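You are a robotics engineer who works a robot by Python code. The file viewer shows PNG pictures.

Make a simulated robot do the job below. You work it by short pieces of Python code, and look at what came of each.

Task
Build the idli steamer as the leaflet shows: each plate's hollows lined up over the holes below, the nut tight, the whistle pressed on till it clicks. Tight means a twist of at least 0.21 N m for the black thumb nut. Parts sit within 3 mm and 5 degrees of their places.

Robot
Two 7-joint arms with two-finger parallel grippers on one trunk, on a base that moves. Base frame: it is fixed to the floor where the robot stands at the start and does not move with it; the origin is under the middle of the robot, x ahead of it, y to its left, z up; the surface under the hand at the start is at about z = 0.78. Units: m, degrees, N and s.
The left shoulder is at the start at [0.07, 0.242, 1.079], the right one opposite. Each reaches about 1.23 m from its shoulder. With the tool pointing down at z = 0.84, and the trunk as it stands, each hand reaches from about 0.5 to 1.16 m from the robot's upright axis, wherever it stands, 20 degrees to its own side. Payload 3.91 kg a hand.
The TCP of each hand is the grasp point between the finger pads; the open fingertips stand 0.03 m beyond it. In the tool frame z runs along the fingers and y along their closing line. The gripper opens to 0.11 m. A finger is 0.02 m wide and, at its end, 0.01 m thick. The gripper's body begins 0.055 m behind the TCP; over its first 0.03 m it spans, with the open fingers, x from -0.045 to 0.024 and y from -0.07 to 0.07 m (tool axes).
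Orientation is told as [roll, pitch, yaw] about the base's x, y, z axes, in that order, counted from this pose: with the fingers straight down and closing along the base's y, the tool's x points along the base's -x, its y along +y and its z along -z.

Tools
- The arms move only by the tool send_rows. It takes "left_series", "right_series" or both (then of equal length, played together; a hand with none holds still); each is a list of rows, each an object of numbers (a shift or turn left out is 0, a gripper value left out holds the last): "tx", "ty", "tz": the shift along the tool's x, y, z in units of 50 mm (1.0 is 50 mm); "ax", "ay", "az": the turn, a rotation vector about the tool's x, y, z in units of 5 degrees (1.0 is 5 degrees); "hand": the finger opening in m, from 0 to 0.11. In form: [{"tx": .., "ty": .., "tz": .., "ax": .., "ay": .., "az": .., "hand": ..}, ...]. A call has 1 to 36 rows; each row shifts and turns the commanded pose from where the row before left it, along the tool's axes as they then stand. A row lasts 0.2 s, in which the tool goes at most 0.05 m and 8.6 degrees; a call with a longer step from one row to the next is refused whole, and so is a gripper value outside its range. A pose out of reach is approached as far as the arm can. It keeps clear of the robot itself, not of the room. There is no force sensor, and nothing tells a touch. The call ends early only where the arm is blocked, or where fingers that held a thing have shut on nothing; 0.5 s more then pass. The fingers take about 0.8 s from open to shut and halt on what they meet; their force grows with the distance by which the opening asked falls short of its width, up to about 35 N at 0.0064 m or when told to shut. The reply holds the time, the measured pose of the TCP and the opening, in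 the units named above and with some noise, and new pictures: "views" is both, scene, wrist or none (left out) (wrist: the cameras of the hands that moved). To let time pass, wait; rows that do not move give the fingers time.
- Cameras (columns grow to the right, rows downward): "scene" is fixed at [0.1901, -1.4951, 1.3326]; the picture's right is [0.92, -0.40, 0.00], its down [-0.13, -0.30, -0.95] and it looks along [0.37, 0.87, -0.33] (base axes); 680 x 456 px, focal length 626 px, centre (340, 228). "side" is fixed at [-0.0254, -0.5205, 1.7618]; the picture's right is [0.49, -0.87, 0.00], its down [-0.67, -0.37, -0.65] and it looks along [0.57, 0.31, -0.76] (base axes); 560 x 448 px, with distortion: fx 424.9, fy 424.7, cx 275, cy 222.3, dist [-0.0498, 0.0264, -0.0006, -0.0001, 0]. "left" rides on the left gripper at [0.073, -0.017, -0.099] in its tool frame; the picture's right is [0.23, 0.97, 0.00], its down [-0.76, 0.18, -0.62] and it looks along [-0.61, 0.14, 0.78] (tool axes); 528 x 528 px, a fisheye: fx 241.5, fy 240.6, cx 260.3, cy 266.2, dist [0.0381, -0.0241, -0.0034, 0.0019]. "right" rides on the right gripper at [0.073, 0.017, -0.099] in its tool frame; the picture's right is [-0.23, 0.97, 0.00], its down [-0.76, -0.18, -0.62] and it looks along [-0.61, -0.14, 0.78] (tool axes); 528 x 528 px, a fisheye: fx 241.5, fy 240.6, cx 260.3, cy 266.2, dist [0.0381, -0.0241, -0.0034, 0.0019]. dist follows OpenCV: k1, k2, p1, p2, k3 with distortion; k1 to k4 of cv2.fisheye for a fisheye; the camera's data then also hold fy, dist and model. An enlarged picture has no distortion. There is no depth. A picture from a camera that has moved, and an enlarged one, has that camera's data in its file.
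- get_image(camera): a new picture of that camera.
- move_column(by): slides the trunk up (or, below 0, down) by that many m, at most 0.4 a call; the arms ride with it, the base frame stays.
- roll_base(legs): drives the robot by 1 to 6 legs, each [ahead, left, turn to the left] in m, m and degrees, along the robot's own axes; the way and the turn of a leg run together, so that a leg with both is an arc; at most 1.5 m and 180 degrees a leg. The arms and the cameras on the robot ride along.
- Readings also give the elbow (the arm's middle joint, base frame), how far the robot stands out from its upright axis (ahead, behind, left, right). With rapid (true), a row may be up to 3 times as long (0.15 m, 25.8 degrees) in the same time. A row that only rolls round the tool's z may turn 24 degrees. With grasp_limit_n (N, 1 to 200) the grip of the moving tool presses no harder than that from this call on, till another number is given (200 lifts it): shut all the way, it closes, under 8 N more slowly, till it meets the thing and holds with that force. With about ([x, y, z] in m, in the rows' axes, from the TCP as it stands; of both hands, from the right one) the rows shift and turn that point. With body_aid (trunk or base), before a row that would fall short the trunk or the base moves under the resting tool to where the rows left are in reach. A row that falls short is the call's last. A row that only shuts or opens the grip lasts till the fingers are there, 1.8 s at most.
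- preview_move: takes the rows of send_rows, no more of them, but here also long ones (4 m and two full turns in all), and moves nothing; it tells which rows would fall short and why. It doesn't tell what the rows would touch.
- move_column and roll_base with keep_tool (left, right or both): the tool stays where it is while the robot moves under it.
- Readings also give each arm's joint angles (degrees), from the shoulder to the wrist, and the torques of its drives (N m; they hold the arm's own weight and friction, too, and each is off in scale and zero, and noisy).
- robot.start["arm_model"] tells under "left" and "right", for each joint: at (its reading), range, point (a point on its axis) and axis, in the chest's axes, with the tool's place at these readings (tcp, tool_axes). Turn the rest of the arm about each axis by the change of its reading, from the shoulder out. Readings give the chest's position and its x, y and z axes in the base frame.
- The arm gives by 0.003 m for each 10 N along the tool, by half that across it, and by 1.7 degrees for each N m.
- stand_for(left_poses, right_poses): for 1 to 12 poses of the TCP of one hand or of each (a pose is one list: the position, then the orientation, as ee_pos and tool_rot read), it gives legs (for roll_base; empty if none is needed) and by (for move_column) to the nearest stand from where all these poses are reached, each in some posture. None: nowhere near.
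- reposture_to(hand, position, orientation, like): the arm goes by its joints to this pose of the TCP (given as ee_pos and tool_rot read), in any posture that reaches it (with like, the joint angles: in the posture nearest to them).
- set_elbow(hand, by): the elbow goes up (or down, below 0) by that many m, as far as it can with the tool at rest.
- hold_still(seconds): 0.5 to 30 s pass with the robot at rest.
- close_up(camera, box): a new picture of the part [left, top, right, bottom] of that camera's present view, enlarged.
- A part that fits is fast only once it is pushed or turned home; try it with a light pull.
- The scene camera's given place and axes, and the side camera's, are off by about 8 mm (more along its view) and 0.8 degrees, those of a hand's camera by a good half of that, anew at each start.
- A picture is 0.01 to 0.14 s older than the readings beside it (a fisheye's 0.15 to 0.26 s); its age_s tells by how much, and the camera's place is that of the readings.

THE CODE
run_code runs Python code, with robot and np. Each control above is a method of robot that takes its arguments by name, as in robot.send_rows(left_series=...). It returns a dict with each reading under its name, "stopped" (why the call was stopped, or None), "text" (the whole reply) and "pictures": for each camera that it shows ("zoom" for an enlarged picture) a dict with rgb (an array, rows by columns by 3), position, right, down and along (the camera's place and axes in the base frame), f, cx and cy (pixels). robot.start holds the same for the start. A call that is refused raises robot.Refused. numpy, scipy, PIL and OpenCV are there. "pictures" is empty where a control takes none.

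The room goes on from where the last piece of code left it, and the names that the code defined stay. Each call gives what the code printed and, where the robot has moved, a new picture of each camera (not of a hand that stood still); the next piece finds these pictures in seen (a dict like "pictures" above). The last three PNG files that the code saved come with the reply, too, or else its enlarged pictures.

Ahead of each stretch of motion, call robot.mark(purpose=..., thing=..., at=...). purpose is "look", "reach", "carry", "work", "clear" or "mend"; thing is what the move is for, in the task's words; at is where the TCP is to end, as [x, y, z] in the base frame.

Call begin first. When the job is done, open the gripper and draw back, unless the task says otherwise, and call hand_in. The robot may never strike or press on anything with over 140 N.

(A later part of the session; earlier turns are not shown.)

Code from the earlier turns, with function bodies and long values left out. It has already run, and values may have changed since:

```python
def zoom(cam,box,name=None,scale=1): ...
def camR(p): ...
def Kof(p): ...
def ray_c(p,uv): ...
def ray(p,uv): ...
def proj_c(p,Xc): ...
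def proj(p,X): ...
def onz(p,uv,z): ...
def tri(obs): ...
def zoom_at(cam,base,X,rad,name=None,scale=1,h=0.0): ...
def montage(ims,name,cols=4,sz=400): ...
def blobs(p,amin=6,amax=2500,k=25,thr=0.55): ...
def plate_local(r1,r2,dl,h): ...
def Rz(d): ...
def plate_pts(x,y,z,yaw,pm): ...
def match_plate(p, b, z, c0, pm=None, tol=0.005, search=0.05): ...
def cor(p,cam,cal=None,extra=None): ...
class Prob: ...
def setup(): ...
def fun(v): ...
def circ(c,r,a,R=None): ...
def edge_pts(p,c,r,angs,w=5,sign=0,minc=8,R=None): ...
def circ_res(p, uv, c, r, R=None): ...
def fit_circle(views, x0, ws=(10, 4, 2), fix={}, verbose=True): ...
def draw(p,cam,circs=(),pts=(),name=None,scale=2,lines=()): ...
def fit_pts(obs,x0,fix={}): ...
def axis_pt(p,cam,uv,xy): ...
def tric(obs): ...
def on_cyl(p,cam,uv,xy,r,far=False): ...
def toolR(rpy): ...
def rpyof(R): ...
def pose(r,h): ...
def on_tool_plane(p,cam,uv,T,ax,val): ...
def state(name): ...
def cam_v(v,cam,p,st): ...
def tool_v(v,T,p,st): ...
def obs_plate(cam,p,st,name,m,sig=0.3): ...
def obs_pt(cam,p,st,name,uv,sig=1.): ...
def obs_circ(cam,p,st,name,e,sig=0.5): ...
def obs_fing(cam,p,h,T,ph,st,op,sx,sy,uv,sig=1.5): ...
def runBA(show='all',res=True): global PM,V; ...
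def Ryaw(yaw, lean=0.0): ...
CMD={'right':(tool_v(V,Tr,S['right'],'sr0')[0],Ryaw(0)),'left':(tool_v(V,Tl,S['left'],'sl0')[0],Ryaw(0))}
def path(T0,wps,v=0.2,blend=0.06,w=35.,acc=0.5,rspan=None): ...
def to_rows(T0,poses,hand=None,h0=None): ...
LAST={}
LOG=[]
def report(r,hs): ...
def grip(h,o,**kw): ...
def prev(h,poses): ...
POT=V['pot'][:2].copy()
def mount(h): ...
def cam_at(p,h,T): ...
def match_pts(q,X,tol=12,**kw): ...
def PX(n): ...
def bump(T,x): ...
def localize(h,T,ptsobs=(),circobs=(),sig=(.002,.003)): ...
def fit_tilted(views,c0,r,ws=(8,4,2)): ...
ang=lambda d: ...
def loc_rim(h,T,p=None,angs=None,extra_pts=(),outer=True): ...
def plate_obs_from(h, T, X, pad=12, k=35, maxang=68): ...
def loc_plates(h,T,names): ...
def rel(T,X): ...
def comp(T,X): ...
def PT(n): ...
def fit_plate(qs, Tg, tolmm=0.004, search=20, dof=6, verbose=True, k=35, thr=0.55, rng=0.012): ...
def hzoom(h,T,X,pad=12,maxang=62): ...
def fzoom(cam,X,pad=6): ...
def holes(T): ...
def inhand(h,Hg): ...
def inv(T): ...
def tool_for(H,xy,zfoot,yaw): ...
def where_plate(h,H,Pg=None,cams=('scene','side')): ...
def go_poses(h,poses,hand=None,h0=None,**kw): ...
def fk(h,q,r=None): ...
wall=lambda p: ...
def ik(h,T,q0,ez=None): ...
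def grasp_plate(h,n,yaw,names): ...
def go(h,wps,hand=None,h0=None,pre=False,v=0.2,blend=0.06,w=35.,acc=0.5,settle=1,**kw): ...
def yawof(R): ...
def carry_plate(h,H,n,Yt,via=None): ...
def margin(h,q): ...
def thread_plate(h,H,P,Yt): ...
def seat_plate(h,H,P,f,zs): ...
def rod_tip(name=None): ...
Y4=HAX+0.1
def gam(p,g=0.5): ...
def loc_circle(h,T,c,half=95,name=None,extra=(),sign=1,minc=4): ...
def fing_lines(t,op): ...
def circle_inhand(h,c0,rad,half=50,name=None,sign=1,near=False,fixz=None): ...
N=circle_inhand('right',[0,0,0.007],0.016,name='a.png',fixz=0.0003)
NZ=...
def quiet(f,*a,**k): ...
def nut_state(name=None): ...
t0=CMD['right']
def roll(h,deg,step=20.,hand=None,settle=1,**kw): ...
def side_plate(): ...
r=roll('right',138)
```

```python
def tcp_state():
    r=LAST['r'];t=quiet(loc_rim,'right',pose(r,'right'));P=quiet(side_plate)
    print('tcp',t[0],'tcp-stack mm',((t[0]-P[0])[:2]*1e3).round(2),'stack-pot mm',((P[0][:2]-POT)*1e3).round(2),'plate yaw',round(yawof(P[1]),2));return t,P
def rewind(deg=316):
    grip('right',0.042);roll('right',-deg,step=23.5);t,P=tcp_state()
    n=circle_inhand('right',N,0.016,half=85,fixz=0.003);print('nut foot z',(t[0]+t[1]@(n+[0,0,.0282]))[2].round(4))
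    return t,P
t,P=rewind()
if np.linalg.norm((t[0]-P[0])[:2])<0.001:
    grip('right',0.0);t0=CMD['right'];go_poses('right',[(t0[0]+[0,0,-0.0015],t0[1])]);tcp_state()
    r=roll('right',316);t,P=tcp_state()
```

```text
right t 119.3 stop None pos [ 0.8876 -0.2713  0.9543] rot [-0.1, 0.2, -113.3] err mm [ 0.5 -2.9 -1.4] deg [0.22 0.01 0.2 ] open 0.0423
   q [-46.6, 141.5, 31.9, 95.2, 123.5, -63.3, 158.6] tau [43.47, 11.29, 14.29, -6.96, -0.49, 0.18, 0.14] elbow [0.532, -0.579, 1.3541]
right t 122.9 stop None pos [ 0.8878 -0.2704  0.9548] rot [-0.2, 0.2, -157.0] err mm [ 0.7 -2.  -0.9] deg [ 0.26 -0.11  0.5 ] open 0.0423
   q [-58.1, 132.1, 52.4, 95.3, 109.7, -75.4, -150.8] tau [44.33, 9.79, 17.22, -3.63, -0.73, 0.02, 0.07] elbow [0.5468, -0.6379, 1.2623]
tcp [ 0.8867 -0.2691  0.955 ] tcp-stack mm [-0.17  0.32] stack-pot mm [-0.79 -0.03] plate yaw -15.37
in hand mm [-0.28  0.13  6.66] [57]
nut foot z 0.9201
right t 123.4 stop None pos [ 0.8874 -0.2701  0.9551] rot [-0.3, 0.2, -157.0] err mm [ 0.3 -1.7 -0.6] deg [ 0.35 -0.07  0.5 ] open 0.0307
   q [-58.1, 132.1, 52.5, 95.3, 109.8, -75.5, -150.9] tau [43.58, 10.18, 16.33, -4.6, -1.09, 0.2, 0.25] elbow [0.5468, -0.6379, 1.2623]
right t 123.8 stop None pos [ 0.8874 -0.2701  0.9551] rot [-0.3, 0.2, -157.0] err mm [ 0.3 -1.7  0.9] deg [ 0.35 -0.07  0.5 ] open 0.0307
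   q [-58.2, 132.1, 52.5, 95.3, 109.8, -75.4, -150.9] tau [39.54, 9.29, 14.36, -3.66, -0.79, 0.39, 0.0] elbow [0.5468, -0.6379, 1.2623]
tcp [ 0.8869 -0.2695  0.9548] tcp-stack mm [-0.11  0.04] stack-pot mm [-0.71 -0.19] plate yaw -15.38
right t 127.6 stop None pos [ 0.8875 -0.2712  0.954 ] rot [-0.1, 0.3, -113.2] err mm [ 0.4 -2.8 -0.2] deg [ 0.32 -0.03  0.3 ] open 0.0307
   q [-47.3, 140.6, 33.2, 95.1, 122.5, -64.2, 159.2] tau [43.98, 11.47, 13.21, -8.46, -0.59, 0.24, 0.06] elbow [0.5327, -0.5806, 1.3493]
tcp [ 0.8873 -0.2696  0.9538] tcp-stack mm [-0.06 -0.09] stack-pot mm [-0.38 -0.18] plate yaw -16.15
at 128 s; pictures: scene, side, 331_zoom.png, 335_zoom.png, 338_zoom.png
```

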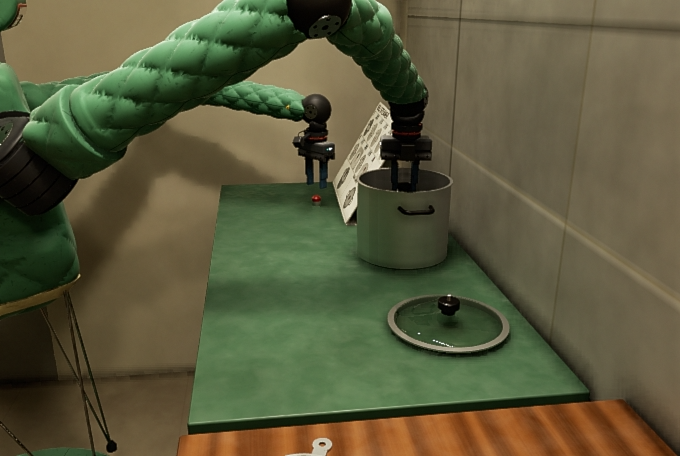

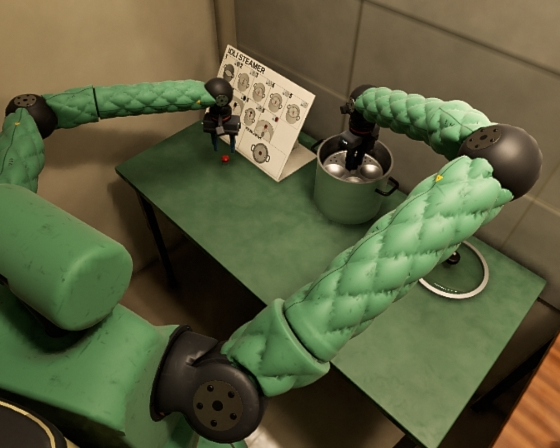

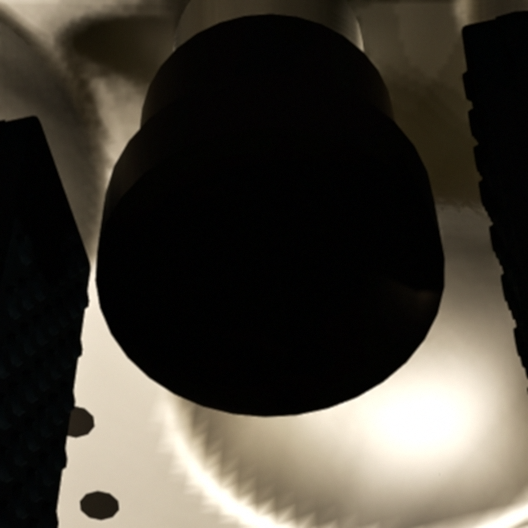

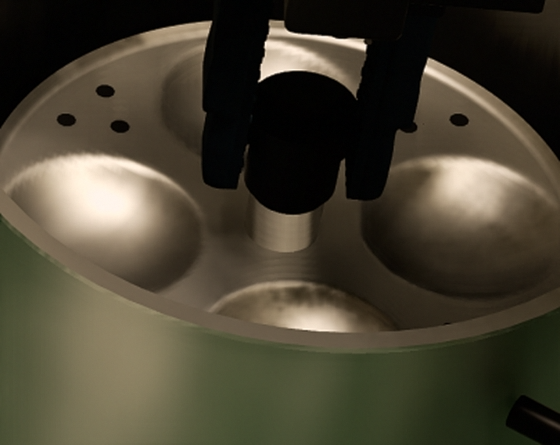

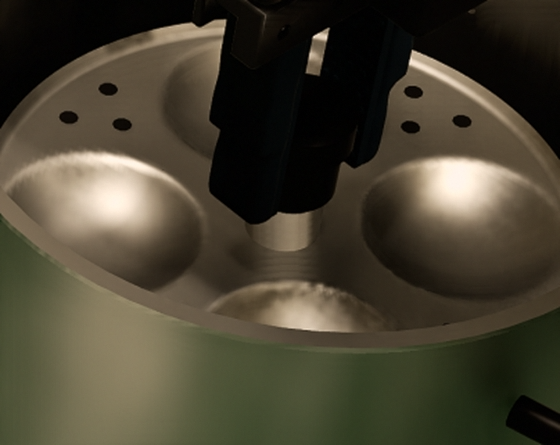

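```python
t,P=rewind()
if np.linalg.norm((t[0]-P[0])[:2])<0.001:
    grip('right',0.0,grasp_limit_n=16);t0=CMD['right'];go_poses('right',[(t0[0]+[0,0,-0.002],t0[1])]);tcp_state()
    r=roll('right',200);t,P=tcp_state()
    if abs(yawof(P[1])+16.2)<2 and abs(r['right_joint torques'][6])<0.35:
        r=roll('right',116);t,P=tcp_state()
tau0=[l[3]['right_joint torques'][6] for l in LOG];print(np.mean(tau0),np.std(tau0),len(tau0))
```

```text
right t 128.6 stop None pos [ 0.8877 -0.2715  0.9536] rot [-0.2, 0.3, -113.2] err mm [ 0.6 -3.1 -0.6] deg [0.35 0.06 0.3 ] open 0.0425
   q [-47.3, 140.6, 33.2, 95.2, 122.5, -64.1, 159.1] tau [42.37, 12.98, 14.07, -7.42, -0.49, 0.1, 0.06] elbow [0.531, -0.5825, 1.3458]
right t 132.4 stop None pos [ 0.8875 -0.2692  0.9537] rot [-0.3, 0.4, -157.2] err mm [ 0.4 -0.8 -0.5] deg [ 0.43 -0.25  0.3 ] open 0.0425
   q [-57.7, 132.2, 51.7, 95.5, 109.9, -74.8, -150.8] tau [43.59, 10.32, 16.31, -3.67, -0.44, 0.17, -0.03] elbow [0.5463, -0.632, 1.2658]
tcp [ 0.8871 -0.2704  0.953 ] tcp-stack mm [-0.22 -0.76] stack-pot mm [-0.35 -0.22] plate yaw -16.15
in hand mm [ 0.13 -0.89  5.79] [57]
nut foot z 0.919
right t 133.6 stop None pos [ 0.8877 -0.269   0.9539] rot [-0.4, 0.2, -157.1] err mm [ 0.6 -0.6 -0.3] deg [ 0.45 -0.03  0.4 ] open 0.0311
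   q [-57.8, 132.3, 51.8, 95.3, 110.2, -74.9, -151.0] tau [43.57, 9.33, 15.42, -4.57, -0.88, 0.0, 0.03] elbow [0.5456, -0.6332, 1.2658]
right t 134.1 stop None pos [ 0.8876 -0.269   0.9539] rot [-0.4, 0.4, -157.2] err mm [ 0.5 -0.6  1.7] deg [ 0.52 -0.22  0.3 ] open 0.0306
   q [-57.8, 132.3, 51.7, 95.4, 110.0, -74.7, -150.9] tau [39.17, 9.26, 15.06, -3.78, -0.67, 0.11, 0.07] elbow [0.5456, -0.6332, 1.2658]
tcp [ 0.8871 -0.2691  0.9534] tcp-stack mm [-0.09  0.06] stack-pot mm [-0.47  0.19] plate yaw -16.15
right t 136.8 stop None pos [ 0.8885 -0.2736  0.9521] rot [0.0, -0.3, 2.7] err mm [ 1.4 -5.2 -0.1] deg [ 0.01 -0.3   0.2 ] open 0.0306
   q [-48.4, 139.5, 35.3, 95.4, 120.1, -65.3, 44.6] tau [41.8, 10.98, 12.8, -6.75, -0.13, -0.07, -0.11] elbow [0.5354, -0.5915, 1.3357]
tcp [ 0.8872 -0.2707  0.9528] tcp-stack mm [0.37 0.22] stack-pot mm [-0.85 -1.53] plate yaw -16.17
right t 138.6 stop None pos [ 0.8871 -0.271   0.9517] rot [-0.2, 0.5, -113.3] err mm [ 0.  -2.6 -0.5] deg [ 0.54 -0.02  0.2 ] open 0.0306
   q [-46.9, 141.3, 32.1, 95.3, 123.3, -63.2, 158.9] tau [40.47, 11.4, 12.8, -6.54, -0.91, 0.14, 0.0] elbow [0.5315, -0.5803, 1.3533]
tcp [ 0.8866 -0.2694  0.9524] tcp-stack mm [ 0.   -0.04] stack-pot mm [-1.07  0.06] plate yaw -16.24
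0.07109375000000001 0.09679419513037701 64
at 139 s; pictures: scene, side, 348_zoom.png, 351_zoom.png, 354_zoom.png
```

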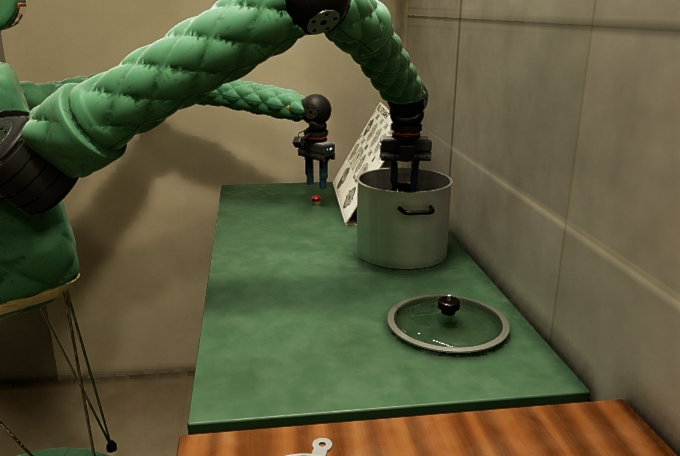

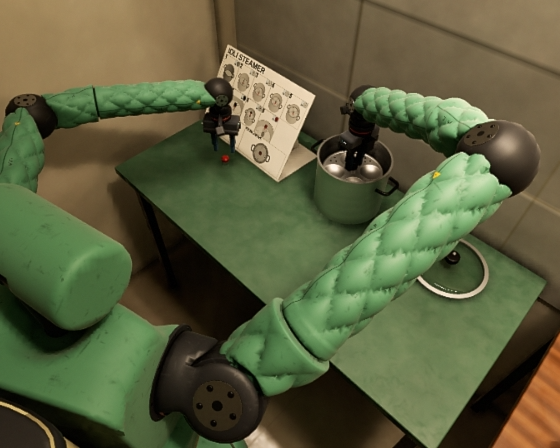

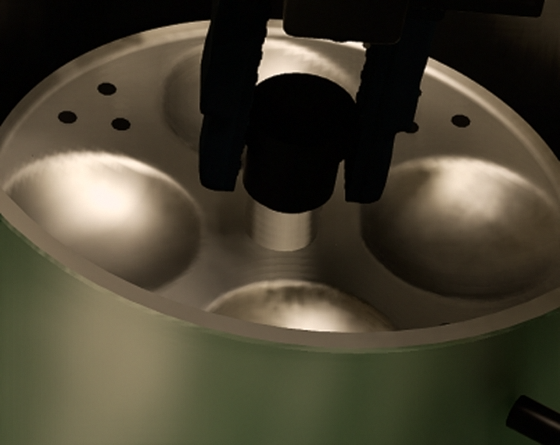

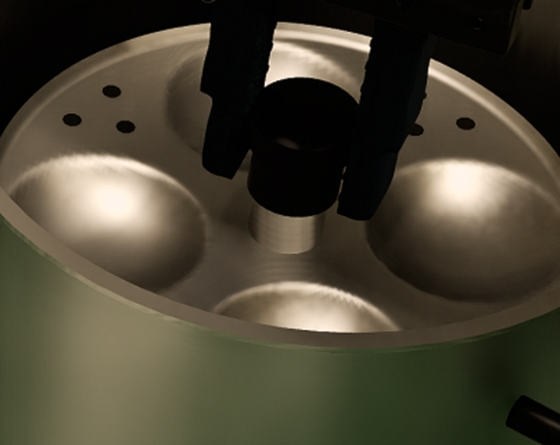

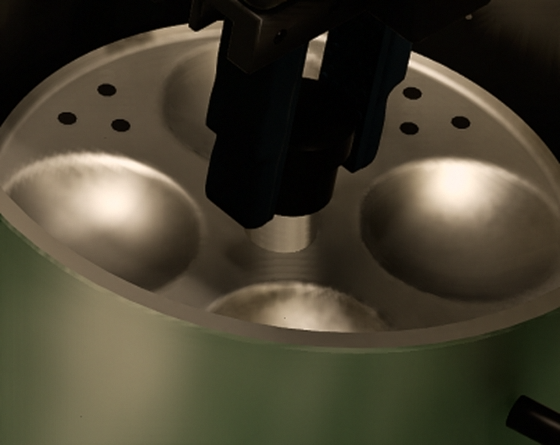

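```python
t,P=rewind()
TOT=950
if np.linalg.norm((t[0]-P[0])[:2])<0.0013:
    grip('right',0.0,grasp_limit_n=16);t0=CMD['right'];go_poses('right',[(t0[0]+[0,0,-0.0025],t0[1])]);tcp_state()
    for k in range(7):
        r=roll('right',40,step=14,settle=0);TOT+=40;t,P=tcp_state();print('TOTAL',TOT)
        if abs(yawof(P[1])+16.2)>1.0 or abs(r['right_joint torques'][6]-0.07)>0.2: break
```

```text
right t 139.3 stop None pos [ 0.8886 -0.27    0.9522] rot [0.2, 0.5, -113.3] err mm [ 1.5 -1.6  0. ] deg [ 0.38 -0.38  0.2 ] open 0.0418
   q [-46.7, 141.4, 31.9, 95.4, 123.0, -62.9, 159.2] tau [43.82, 11.58, 13.91, -6.72, -0.45, -0.02, 0.03] elbow [0.5333, -0.5806, 1.354]
right t 142.8 stop None pos [ 0.8884 -0.2711  0.9511] rot [-0.2, 0.1, -157.1] err mm [ 1.3 -2.7 -1.1] deg [ 0.22 -0.02  0.4 ] open 0.0418
   q [-57.5, 132.6, 50.9, 95.3, 110.2, -74.3, -150.9] tau [43.22, 10.84, 17.1, -3.1, -0.38, -0.08, 0.0] elbow [0.5477, -0.6312, 1.2674]
tcp [ 0.8872 -0.2693  0.9508] tcp-stack mm [0.61 0.02] stack-pot mm [-1.06  0.05] plate yaw -16.24
in hand mm [-0.8  -0.56  4.53] [57]
nut foot z 0.9181
right t 144.0 stop None pos [ 0.8882 -0.2708  0.9513] rot [-0.4, 0.2, -157.3] err mm [ 1.1 -2.4 -0.9] deg [ 0.45 -0.03  0.2 ] open 0.0309
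   q [-57.6, 132.6, 51.0, 95.3, 110.3, -74.4, -151.0] tau [43.88, 11.87, 16.87, -3.06, -0.3, -0.16, 0.0] elbow [0.5477, -0.6312, 1.2674]
right t 144.4 stop None pos [ 0.8882 -0.2708  0.9513] rot [-0.4, 0.2, -157.3] err mm [ 1.1 -2.4  1.6] deg [ 0.45 -0.03  0.2 ] open 0.0309
   q [-57.6, 132.6, 51.0, 95.3, 110.3, -74.4, -151.0] tau [40.2, 12.18, 14.38, -1.34, 0.22, -0.03, 0.05] elbow [0.5477, -0.6312, 1.2674]
tcp [ 0.8878 -0.2694  0.951 ] tcp-stack mm [0.96 0.58] stack-pot mm [-0.8  -0.58] plate yaw -16.22
right t 145.5 stop None pos [ 0.8882 -0.2712  0.9512] rot [-0.4, 0.3, 162.9] err mm [ 1.1 -2.8  1.5] deg [ 0.29 -0.41  0.4 ] open 0.0309
   q [-54.7, 134.3, 46.3, 95.4, 112.7, -71.6, -112.0] tau [39.43, 12.51, 14.4, -2.48, 0.09, 0.34, -0.24] elbow [0.546, -0.6214, 1.2862]
tcp [ 0.8879 -0.2699  0.9507] tcp-stack mm [1.04 0.03] stack-pot mm [-0.85 -0.55] plate yaw -16.22
TOTAL 990
at 145 s; pictures: scene, right, side, 360_zoom.png, 364_zoom.png, 367_zoom.png
```

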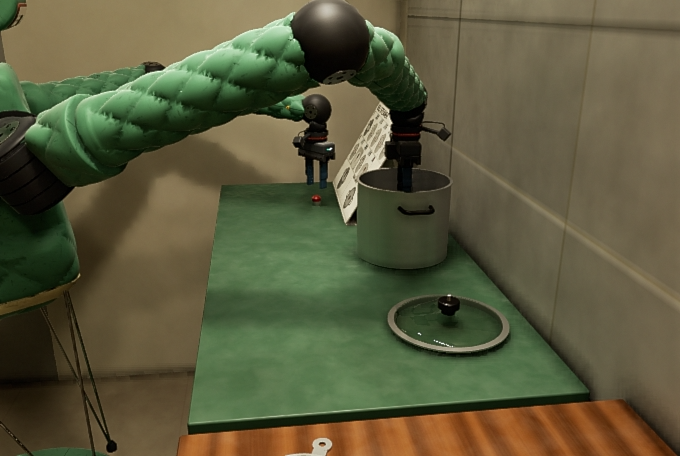

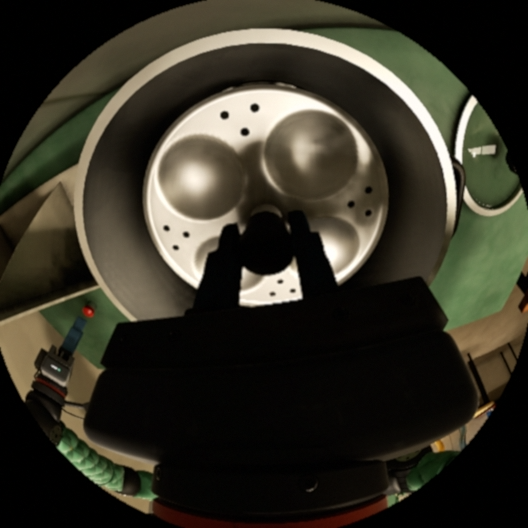

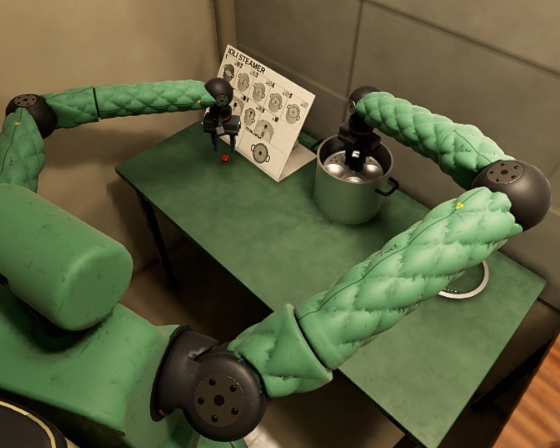

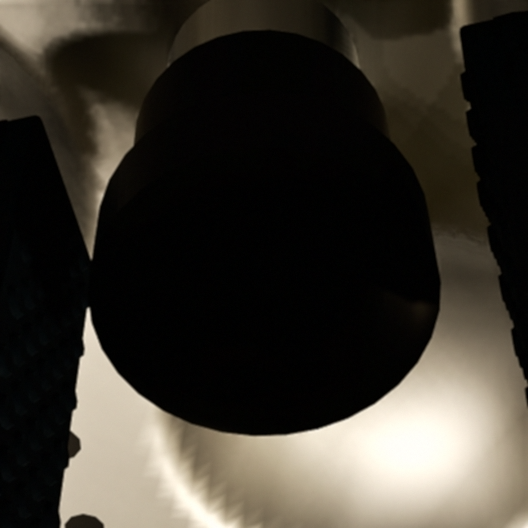

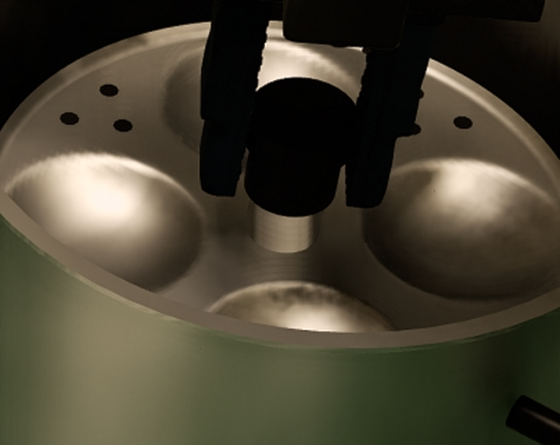

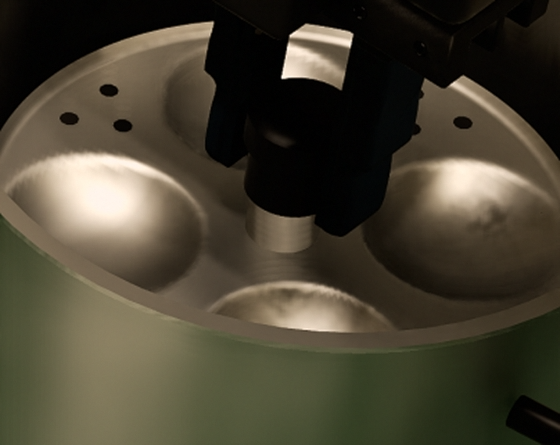

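```python
pr=robot.preview_move(right_series=[{'az':0.1}]);print(pr.keys())
def tau7(n=4):
    L=[]
    for i in range(n):
        r=robot.hold_still(seconds=0.5);LAST['r']=r;L.append((r['right_joint torques'][6],r['right_tool_rot'][2],r['right_joint angles'][6]))
    L=np.array(L);print('tau7',L[:,0],'mean',L[:,0].mean().round(3),'yaw lag',((L[:,1]-rpyof(CMD['right'][1])[2]+180)%360-180).mean().round(2));return L[:,0].mean()
tau7(3)
```

```text
dict_keys(['stopped', 'text', 'every row is in reach', 'pictures'])
tau7 [0.2  0.23 0.28] mean 0.237 yaw lag 0.3
at 147 s; pictures: scene, side
```

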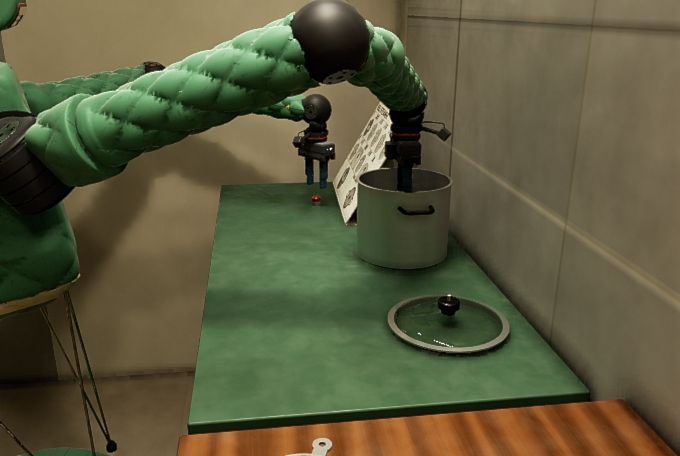

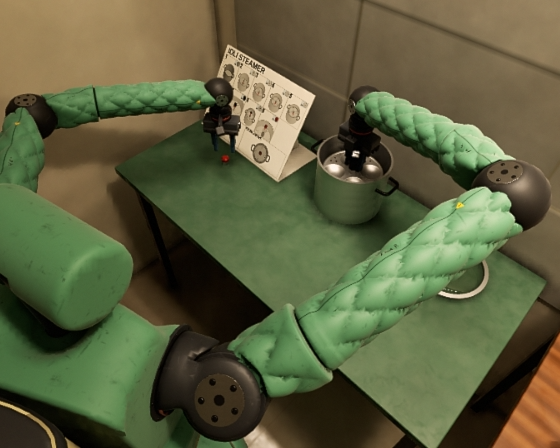

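```python
for k in range(4):
    r=roll('right',30,step=10,settle=1);TOT+=30;m=tau7(2);t,P=tcp_state();print('TOTAL',TOT)
    if abs(yawof(P[1])+16.2)>1.0 or (2*m+r['right_joint torques'][6])/3>0.33: break
```

```text
right t 147.9 stop None pos [ 0.888  -0.2714  0.951 ] rot [-0.3, -0.1, 133.1] err mm [ 0.9 -3.   1.3] deg [ 0.28 -0.15  0.6 ] open 0.0309
   q [-52.6, 135.8, 42.6, 95.2, 115.3, -69.6, -83.5] tau [40.62, 11.54, 13.55, -5.52, -0.54, 0.55, 0.15] elbow [0.544, -0.6113, 1.3029]
tau7 [0.16 0.21] mean 0.185 yaw lag 0.6
tcp [ 0.8878 -0.2702  0.9507] tcp-stack mm [ 0.86 -0.33] stack-pot mm [-0.79 -0.47] plate yaw -16.2
TOTAL 1020
right t 149.9 stop None pos [ 0.8875 -0.2701  0.9511] rot [-0.3, -0.2, 103.0] err mm [ 0.4 -1.7  1.4] deg [ 0.26 -0.25  0.5 ] open 0.0309
   q [-50.4, 137.7, 38.7, 95.2, 118.0, -67.1, -54.6] tau [40.63, 13.22, 12.97, -5.66, -0.51, 0.4, 0.1] elbow [0.5382, -0.6015, 1.3184]
tau7 [ 0.05 -0.06] mean -0.005 yaw lag 0.45
tcp [ 0.8874 -0.2697  0.9506] tcp-stack mm [ 0.53 -0.6 ] stack-pot mm [-0.84  0.26] plate yaw -16.39
TOTAL 1050
right t 152.0 stop None pos [ 0.8873 -0.2701  0.951 ] rot [0.0, -0.5, 72.7] err mm [ 0.2 -1.7  1.3] deg [ 0.48 -0.15  0.2 ] open 0.0309
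   q [-48.2, 139.9, 34.5, 95.3, 121.2, -64.4, -26.0] tau [40.01, 12.54, 12.75, -5.64, -0.64, 0.46, -0.1] elbow [0.5344, -0.5875, 1.3412]
tau7 [-0.05  0.22] mean 0.085 yaw lag 0.2
tcp [ 0.887  -0.2698  0.9505] tcp-stack mm [ 0.03 -0.69] stack-pot mm [-0.77  0.32] plate yaw -16.39
TOTAL 1080
right t 154.0 stop None pos [ 0.887  -0.2699  0.9509] rot [0.1, -0.5, 43.1] err mm [-0.1 -1.5  1.2] deg [ 0.41 -0.3   0.6 ] open 0.0309
   q [-48.5, 139.6, 35.0, 95.4, 120.6, -64.7, 4.1] tau [40.31, 12.89, 11.86, -4.95, -0.96, 0.24, 0.07] elbow [0.5346, -0.5875, 1.3389]
tau7 [0.17 0.07] mean 0.12 yaw lag 0.6
tcp [ 0.8866 -0.2695  0.9505] tcp-stack mm [-0.39 -0.46] stack-pot mm [-0.71  0.33] plate yaw -16.4
TOTAL 1110
at 155 s; pictures: scene, right, side, 383_zoom.png, 388_zoom.png, 393_zoom.png
```

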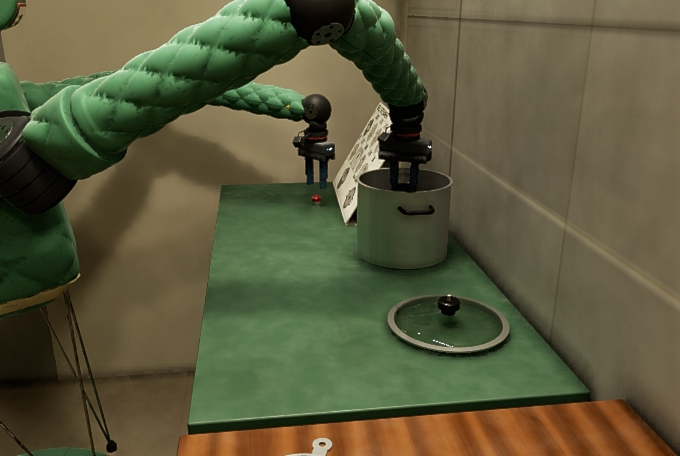

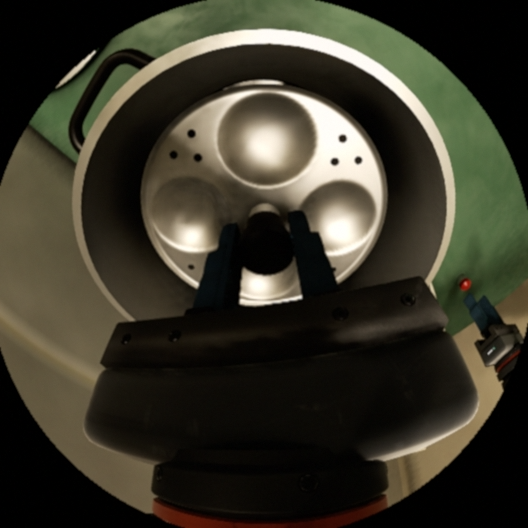

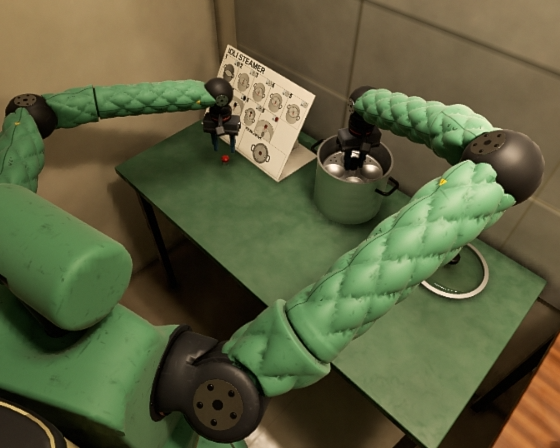

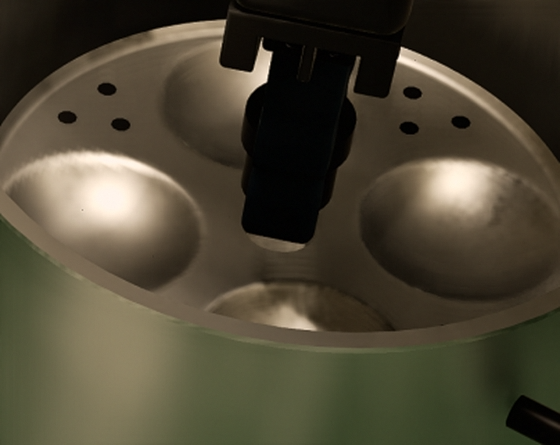

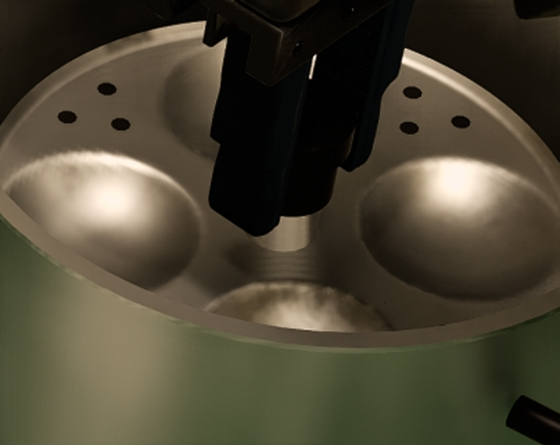

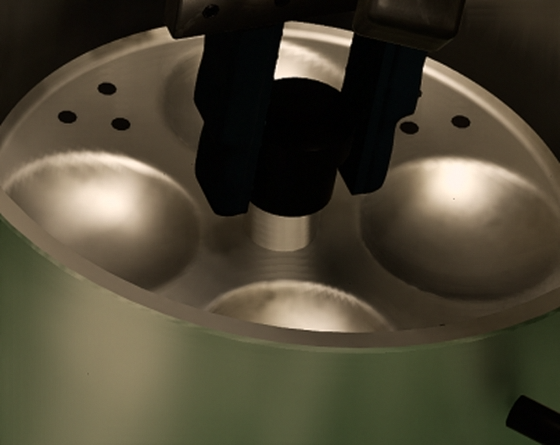

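```python
for d in(60,30,22,22,22):
    r=roll('right',d,step=11,settle=1);TOT+=d;m=tau7(2);t,P=tcp_state();print('TOTAL',TOT)
    if abs(yawof(P[1])+16.4)>1.0 or (2*m+r['right_joint torques'][6])/3>0.3: break
```

```text
right t 156.7 stop None pos [ 0.8886 -0.2693  0.9495] rot [0.4, 0.0, -17.1] err mm [ 1.5 -0.9 -0.2] deg [ 0.38 -0.12  0.4 ] open 0.0309
   q [-49.2, 138.9, 36.5, 95.3, 119.5, -65.9, 64.8] tau [40.38, 11.99, 12.64, -6.18, -0.56, -0.28, 0.21] elbow [0.5363, -0.5951, 1.3298]
tau7 [0.15 0.21] mean 0.18 yaw lag 0.3
tcp [ 0.8871 -0.2687  0.9502] tcp-stack mm [-0.75  0.35] stack-pot mm [0.21 0.28] plate yaw -17.15
TOTAL 1170
right t 158.8 stop None pos [ 0.8888 -0.2691  0.9494] rot [0.2, 0.0, -47.0] err mm [ 1.7 -0.7 -0.3] deg [ 0.14 -0.15  0.5 ] open 0.0309
   q [-49.0, 139.2, 36.0, 95.2, 119.8, -65.5, 94.5] tau [41.36, 10.01, 10.7, -5.31, -0.66, -0.16, 0.11] elbow [0.5382, -0.5906, 1.3332]
tau7 [0.12 0.08] mean 0.1 yaw lag 0.4
tcp [ 0.8873 -0.2686  0.9501] tcp-stack mm [-0.56  0.72] stack-pot mm [0.17 0.1 ] plate yaw -17.19
TOTAL 1200
right t 160.7 stop None pos [ 0.8886 -0.2692  0.9493] rot [0.2, 0.2, -69.3] err mm [ 1.5 -0.8 -0.4] deg [ 0.26 -0.12  0.2 ] open 0.0309
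   q [-49.3, 139.0, 36.3, 95.2, 119.6, -65.7, 116.8] tau [38.66, 10.27, 11.57, -5.69, -0.28, -0.35, -0.1] elbow [0.5366, -0.5928, 1.331]
tau7 [0.17 0.15] mean 0.16 yaw lag 0.2
tcp [ 0.8872 -0.2684  0.95  ] tcp-stack mm [-0.25  1.01] stack-pot mm [-0.21 -0.07] plate yaw -17.32
TOTAL 1222
right t 162.5 stop None pos [ 0.8888 -0.2697  0.9493] rot [0.0, 0.4, -91.2] err mm [ 1.7 -1.3 -0.4] deg [ 0.4  -0.01  0.3 ] open 0.0311
   q [-49.0, 139.2, 35.9, 95.2, 120.1, -65.5, 138.5] tau [40.68, 12.08, 12.06, -6.23, -0.76, -0.7, 0.04] elbow [0.5395, -0.5929, 1.3341]
tau7 [0.16 0.11] mean 0.135 yaw lag 0.3
tcp [ 0.8875 -0.2689  0.95  ] tcp-stack mm [0.05 1.07] stack-pot mm [-0.23 -0.62] plate yaw -17.48
TOTAL 1244
at 164 s; pictures: scene, right, side, 404_zoom.png, 409_zoom.png, 414_zoom.png
```

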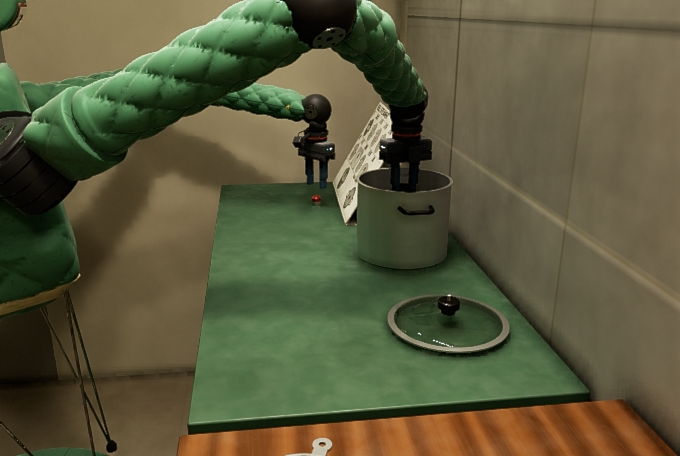

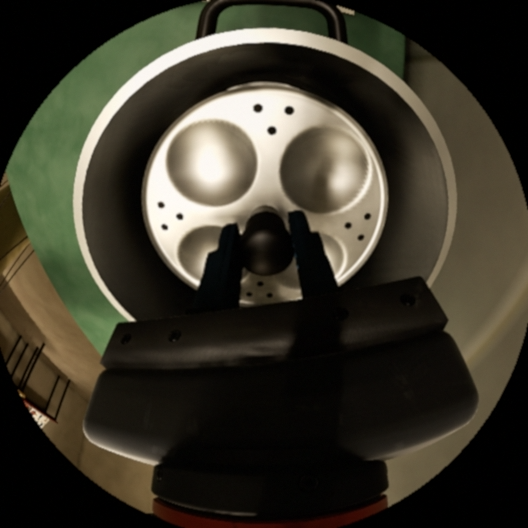

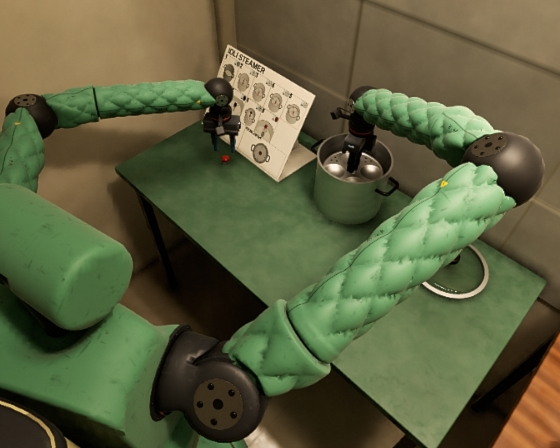

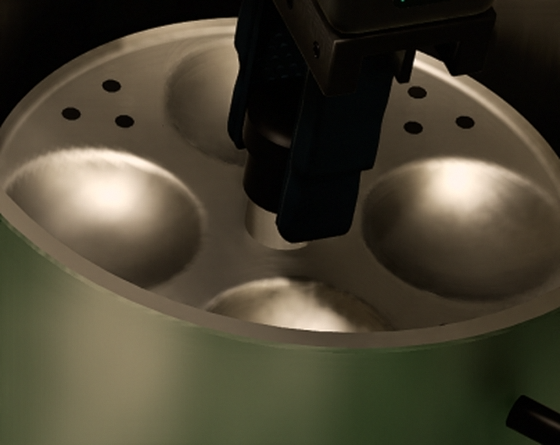

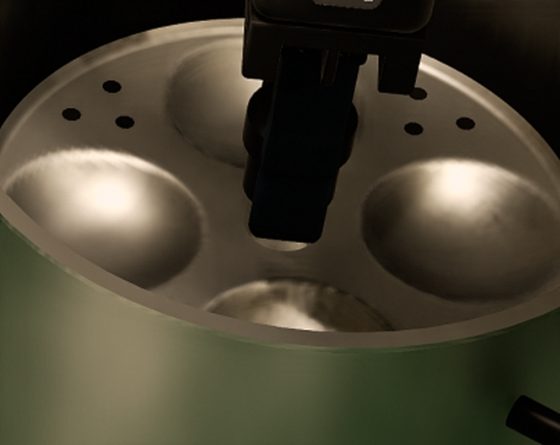

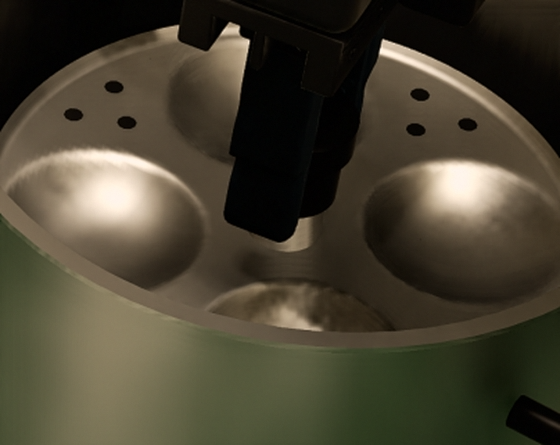

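```python
r=roll('right',24,step=8,settle=1);TOT+=24;m=tau7(3);t,P=tcp_state();print('TOTAL',TOT)
z=gam(zoom('side',[344,156,366,174]),0.6)
draw(z,'side',[[*P[0][:2],0.9178,.0133],[*P[0][:2],0.903,.011]],name='a.png',scale=2);
```

```text
right t 164.5 stop None pos [ 0.8877 -0.27    0.9492] rot [0.0, 0.6, -115.3] err mm [ 0.6 -1.6 -0.5] deg [ 0.54 -0.26  0.2 ] open 0.0311
   q [-47.2, 141.0, 32.5, 95.3, 122.7, -63.1, 161.1] tau [40.76, 12.72, 12.15, -4.17, -0.14, -0.02, -0.01] elbow [0.5325, -0.5806, 1.3505]
tau7 [ 0.26 -0.05 -0.04] mean 0.057 yaw lag 0.03
tcp [ 0.8875 -0.2692  0.9499] tcp-stack mm [0.39 1.03] stack-pot mm [-0.59 -0.89] plate yaw -17.51
TOTAL 1268
at 166 s; pictures: scene, right, side, a.png
```

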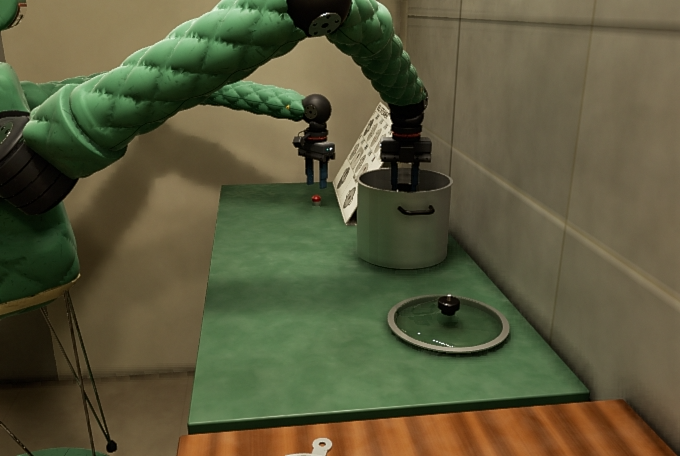

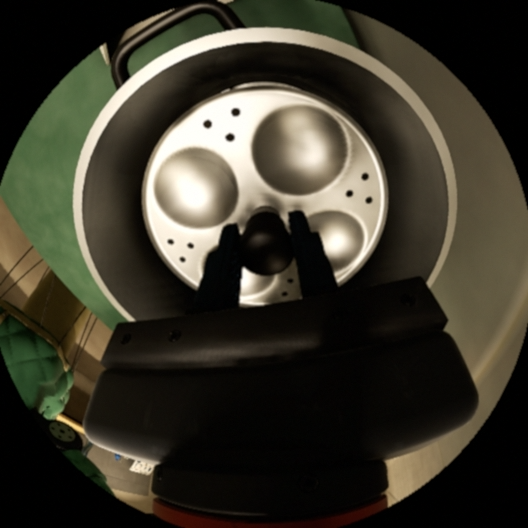

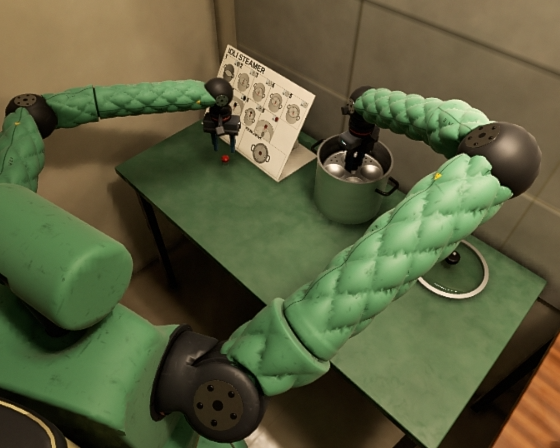

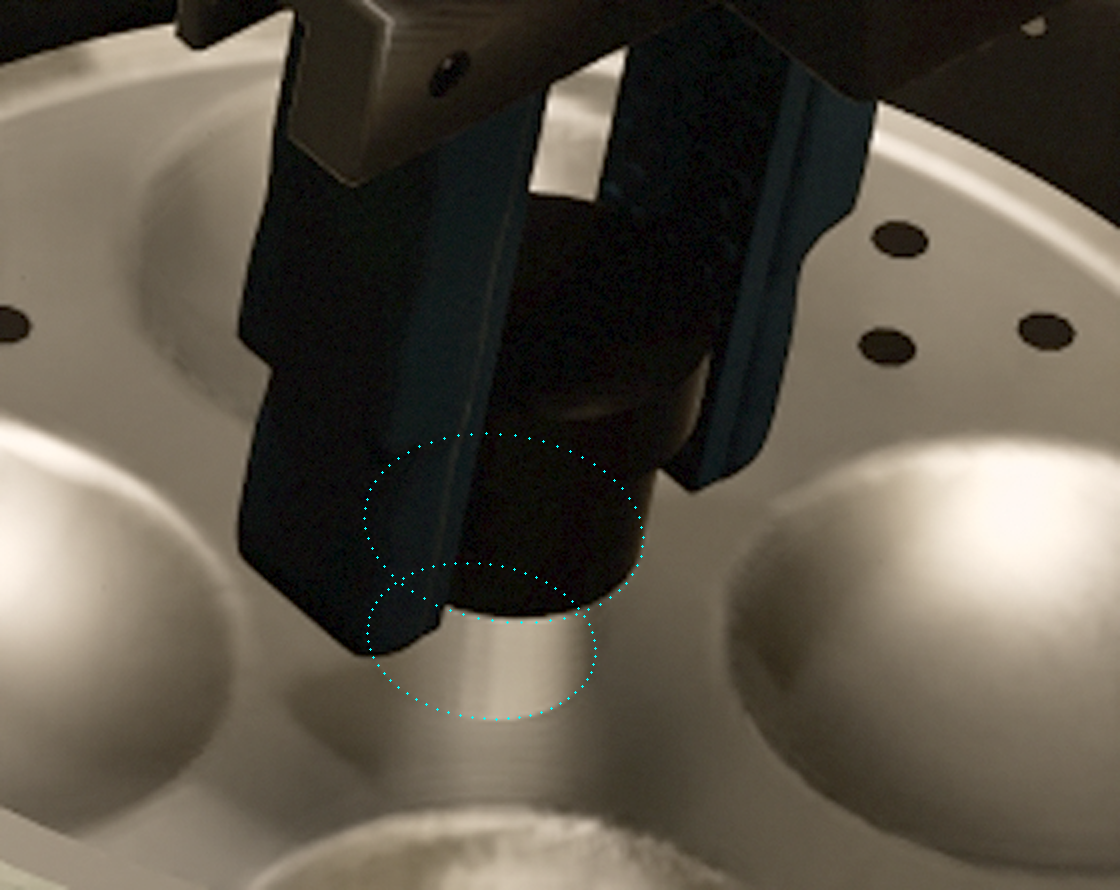

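```python
grip('right',0.042);roll('right',-300,step=23.5);t,P=tcp_state()
zn_=t[0][2]-0.9183-0.0282
n=circle_inhand('right',[0,0,zn_],0.016,half=85,fixz=0.0001)
if abs(n[0])>0.0004 or abs(n[1])>0.0006:
    t0=CMD['right'];go_poses('right',[(t0[0]+t0[1]@[n[0],n[1],0],t0[1])]*2);t,P=tcp_state();n=circle_inhand('right',[0,0,t[0][2]-0.9183-0.0282],0.016,half=85,fixz=0.0001)
grip('right',0.0,grasp_limit_n=18);t0=CMD['right'];go_poses('right',[(t0[0]+[0,0,-0.003],t0[1])]);t,P=tcp_state();yp=yawof(P[1])
for d in(70,50,40,30,25,25):
    r=roll('right',d,step=12,settle=1);TOT+=d;m=tau7(2);t,P=tcp_state();print('TOTAL',TOT)
    if abs(yawof(P[1])-yp)>0.8 or (2*m+r['right_joint torques'][6])/3>0.27: break
    yp=yawof(P[1])
```

```text
right t 166.5 stop None pos [ 0.8885 -0.2701  0.9481] rot [-0.1, 0.0, -115.4] err mm [ 1.4 -1.7 -1.6] deg [0.04 0.09 0.1 ] open 0.042
   q [-47.3, 141.2, 32.4, 95.3, 122.8, -63.3, 161.4] tau [44.54, 11.86, 13.35, -5.13, -0.55, -0.19, 0.07] elbow [0.5352, -0.5762, 1.3477]
right t 170.1 stop None pos [ 0.8887 -0.2706  0.9483] rot [-0.2, 0.2, -175.2] err mm [ 1.6 -2.2 -1.4] deg [ 0.22 -0.18  0.3 ] open 0.042
   q [-58.8, 132.0, 52.7, 95.4, 109.1, -75.2, -132.5] tau [43.45, 10.34, 16.62, -2.68, -0.52, 0.1, 0.07] elbow [0.55, -0.6339, 1.2557]
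tcp [ 0.8872 -0.2696  0.948 ] tcp-stack mm [0.1  0.66] stack-pot mm [-0.56 -0.89] plate yaw -17.51
in hand mm [-0.49  0.23  2.89] [57]
right t 170.7 stop None pos [ 0.8884 -0.2694  0.9488] rot [-0.1, 0.3, -175.2] err mm [ 1.8 -0.7 -0.9] deg [ 0.12 -0.29  0.3 ] open 0.042
   q [-57.8, 132.5, 51.0, 95.5, 109.8, -74.2, -132.7] tau [42.51, 9.63, 16.2, -3.02, -0.43, 0.08, -0.03] elbow [0.5493, -0.6352, 1.2655]
tcp [ 0.8875 -0.2693  0.9487] tcp-stack mm [0.34 1.  ] stack-pot mm [-0.56 -0.89] plate yaw -17.51
in hand mm [-0.78  0.56  3.51] [57]
right t 171.7 stop None pos [ 0.8881 -0.2698  0.9487] rot [-0.2, 0.1, -175.2] err mm [ 1.5 -1.1 -1. ] deg [ 0.21 -0.08  0.3 ] open 0.0311
   q [-57.8, 132.5, 51.1, 95.4, 110.0, -74.3, -132.8] tau [44.4, 9.77, 16.61, -4.33, -0.8, 0.14, 0.14] elbow [0.5478, -0.6305, 1.2656]
right t 172.1 stop None pos [ 0.8881 -0.2697  0.9487] rot [-0.2, 0.1, -175.2] err mm [ 1.5 -1.   2. ] deg [ 0.21 -0.08  0.3 ] open 0.0311
   q [-57.8, 132.5, 51.1, 95.4, 110.0, -74.3, -132.8] tau [38.41, 11.3, 13.33, -2.68, -0.42, 0.34, 0.13] elbow [0.5478, -0.6305, 1.2656]
tcp [ 0.887  -0.2695  0.9489] tcp-stack mm [-0.11  0.31] stack-pot mm [-0.59 -0.42] plate yaw -17.5
right t 173.9 stop None pos [ 0.8884 -0.2693  0.9484] rot [-0.3, 0.1, 114.9] err mm [ 1.8 -0.6  1.7] deg [ 0.03 -0.31  0.4 ] open 0.0311
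   q [-52.7, 135.9, 42.6, 95.4, 114.8, -69.4, -64.9] tau [39.22, 10.74, 11.23, -2.89, -0.35, -0.37, -0.23] elbow [0.5417, -0.6114, 1.302]
tau7 [-0.12  0.15] mean 0.015 yaw lag 0.3
tcp [ 0.8872 -0.2693  0.9487] tcp-stack mm [0.18 0.54] stack-pot mm [-0.66 -0.46] plate yaw -17.51
TOTAL 1338
right t 176.4 stop None pos [ 0.8879 -0.2708  0.9488] rot [-0.4, -0.2, 65.0] err mm [ 1.3 -2.1  2.1] deg [ 0.01 -0.45  0.5 ] open 0.0311
   q [-49.1, 139.2, 35.9, 95.4, 119.5, -65.2, -17.4] tau [38.06, 12.03, 10.96, -3.39, -0.4, -0.28, -0.16] elbow [0.5384, -0.5912, 1.3324]
tau7 [0.16 0.01] mean 0.085 yaw lag 0.6
tcp [ 0.8873 -0.2694  0.9486] tcp-stack mm [0.31 0.48] stack-pot mm [-0.71 -0.49] plate yaw -17.5
TOTAL 1388
right t 178.7 stop None pos [ 0.8878 -0.2711  0.9486] rot [0.0, -0.5, 24.8] err mm [ 1.2 -2.4  1.9] deg [ 0.21 -0.45  0.3 ] open 0.0311
   q [-48.6, 139.6, 34.9, 95.5, 120.2, -64.6, 22.4] tau [38.99, 11.35, 11.23, -4.04, -0.51, -0.28, 0.23] elbow [0.5376, -0.5867, 1.3377]
tau7 [0.12 0.1 ] mean 0.11 yaw lag 0.2
tcp [ 0.8871 -0.2696  0.9483] tcp-stack mm [0.48 0.26] stack-pot mm [-1.08 -0.5 ] plate yaw -17.88
TOTAL 1428
right t 180.7 stop None pos [ 0.8874 -0.2705  0.9484] rot [0.2, -0.3, -4.6] err mm [ 0.8 -1.8  1.7] deg [ 0.17 -0.32  0.9 ] open 0.0311
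   q [-48.3, 140.1, 34.3, 95.4, 120.9, -64.2, 51.6] tau [38.06, 12.3, 11.75, -5.54, -0.09, -0.1, 0.4] elbow [0.5355, -0.5867, 1.3426]
tau7 [0.35 0.13] mean 0.24 yaw lag 0.75
tcp [ 0.8867 -0.2689  0.9482] tcp-stack mm [0.49 0.2 ] stack-pot mm [-1.51  0.29] plate yaw -18.6
TOTAL 1458
at 182 s; pictures: scene, right, side, 446_zoom.png, 451_zoom.png, 456_zoom.png
```

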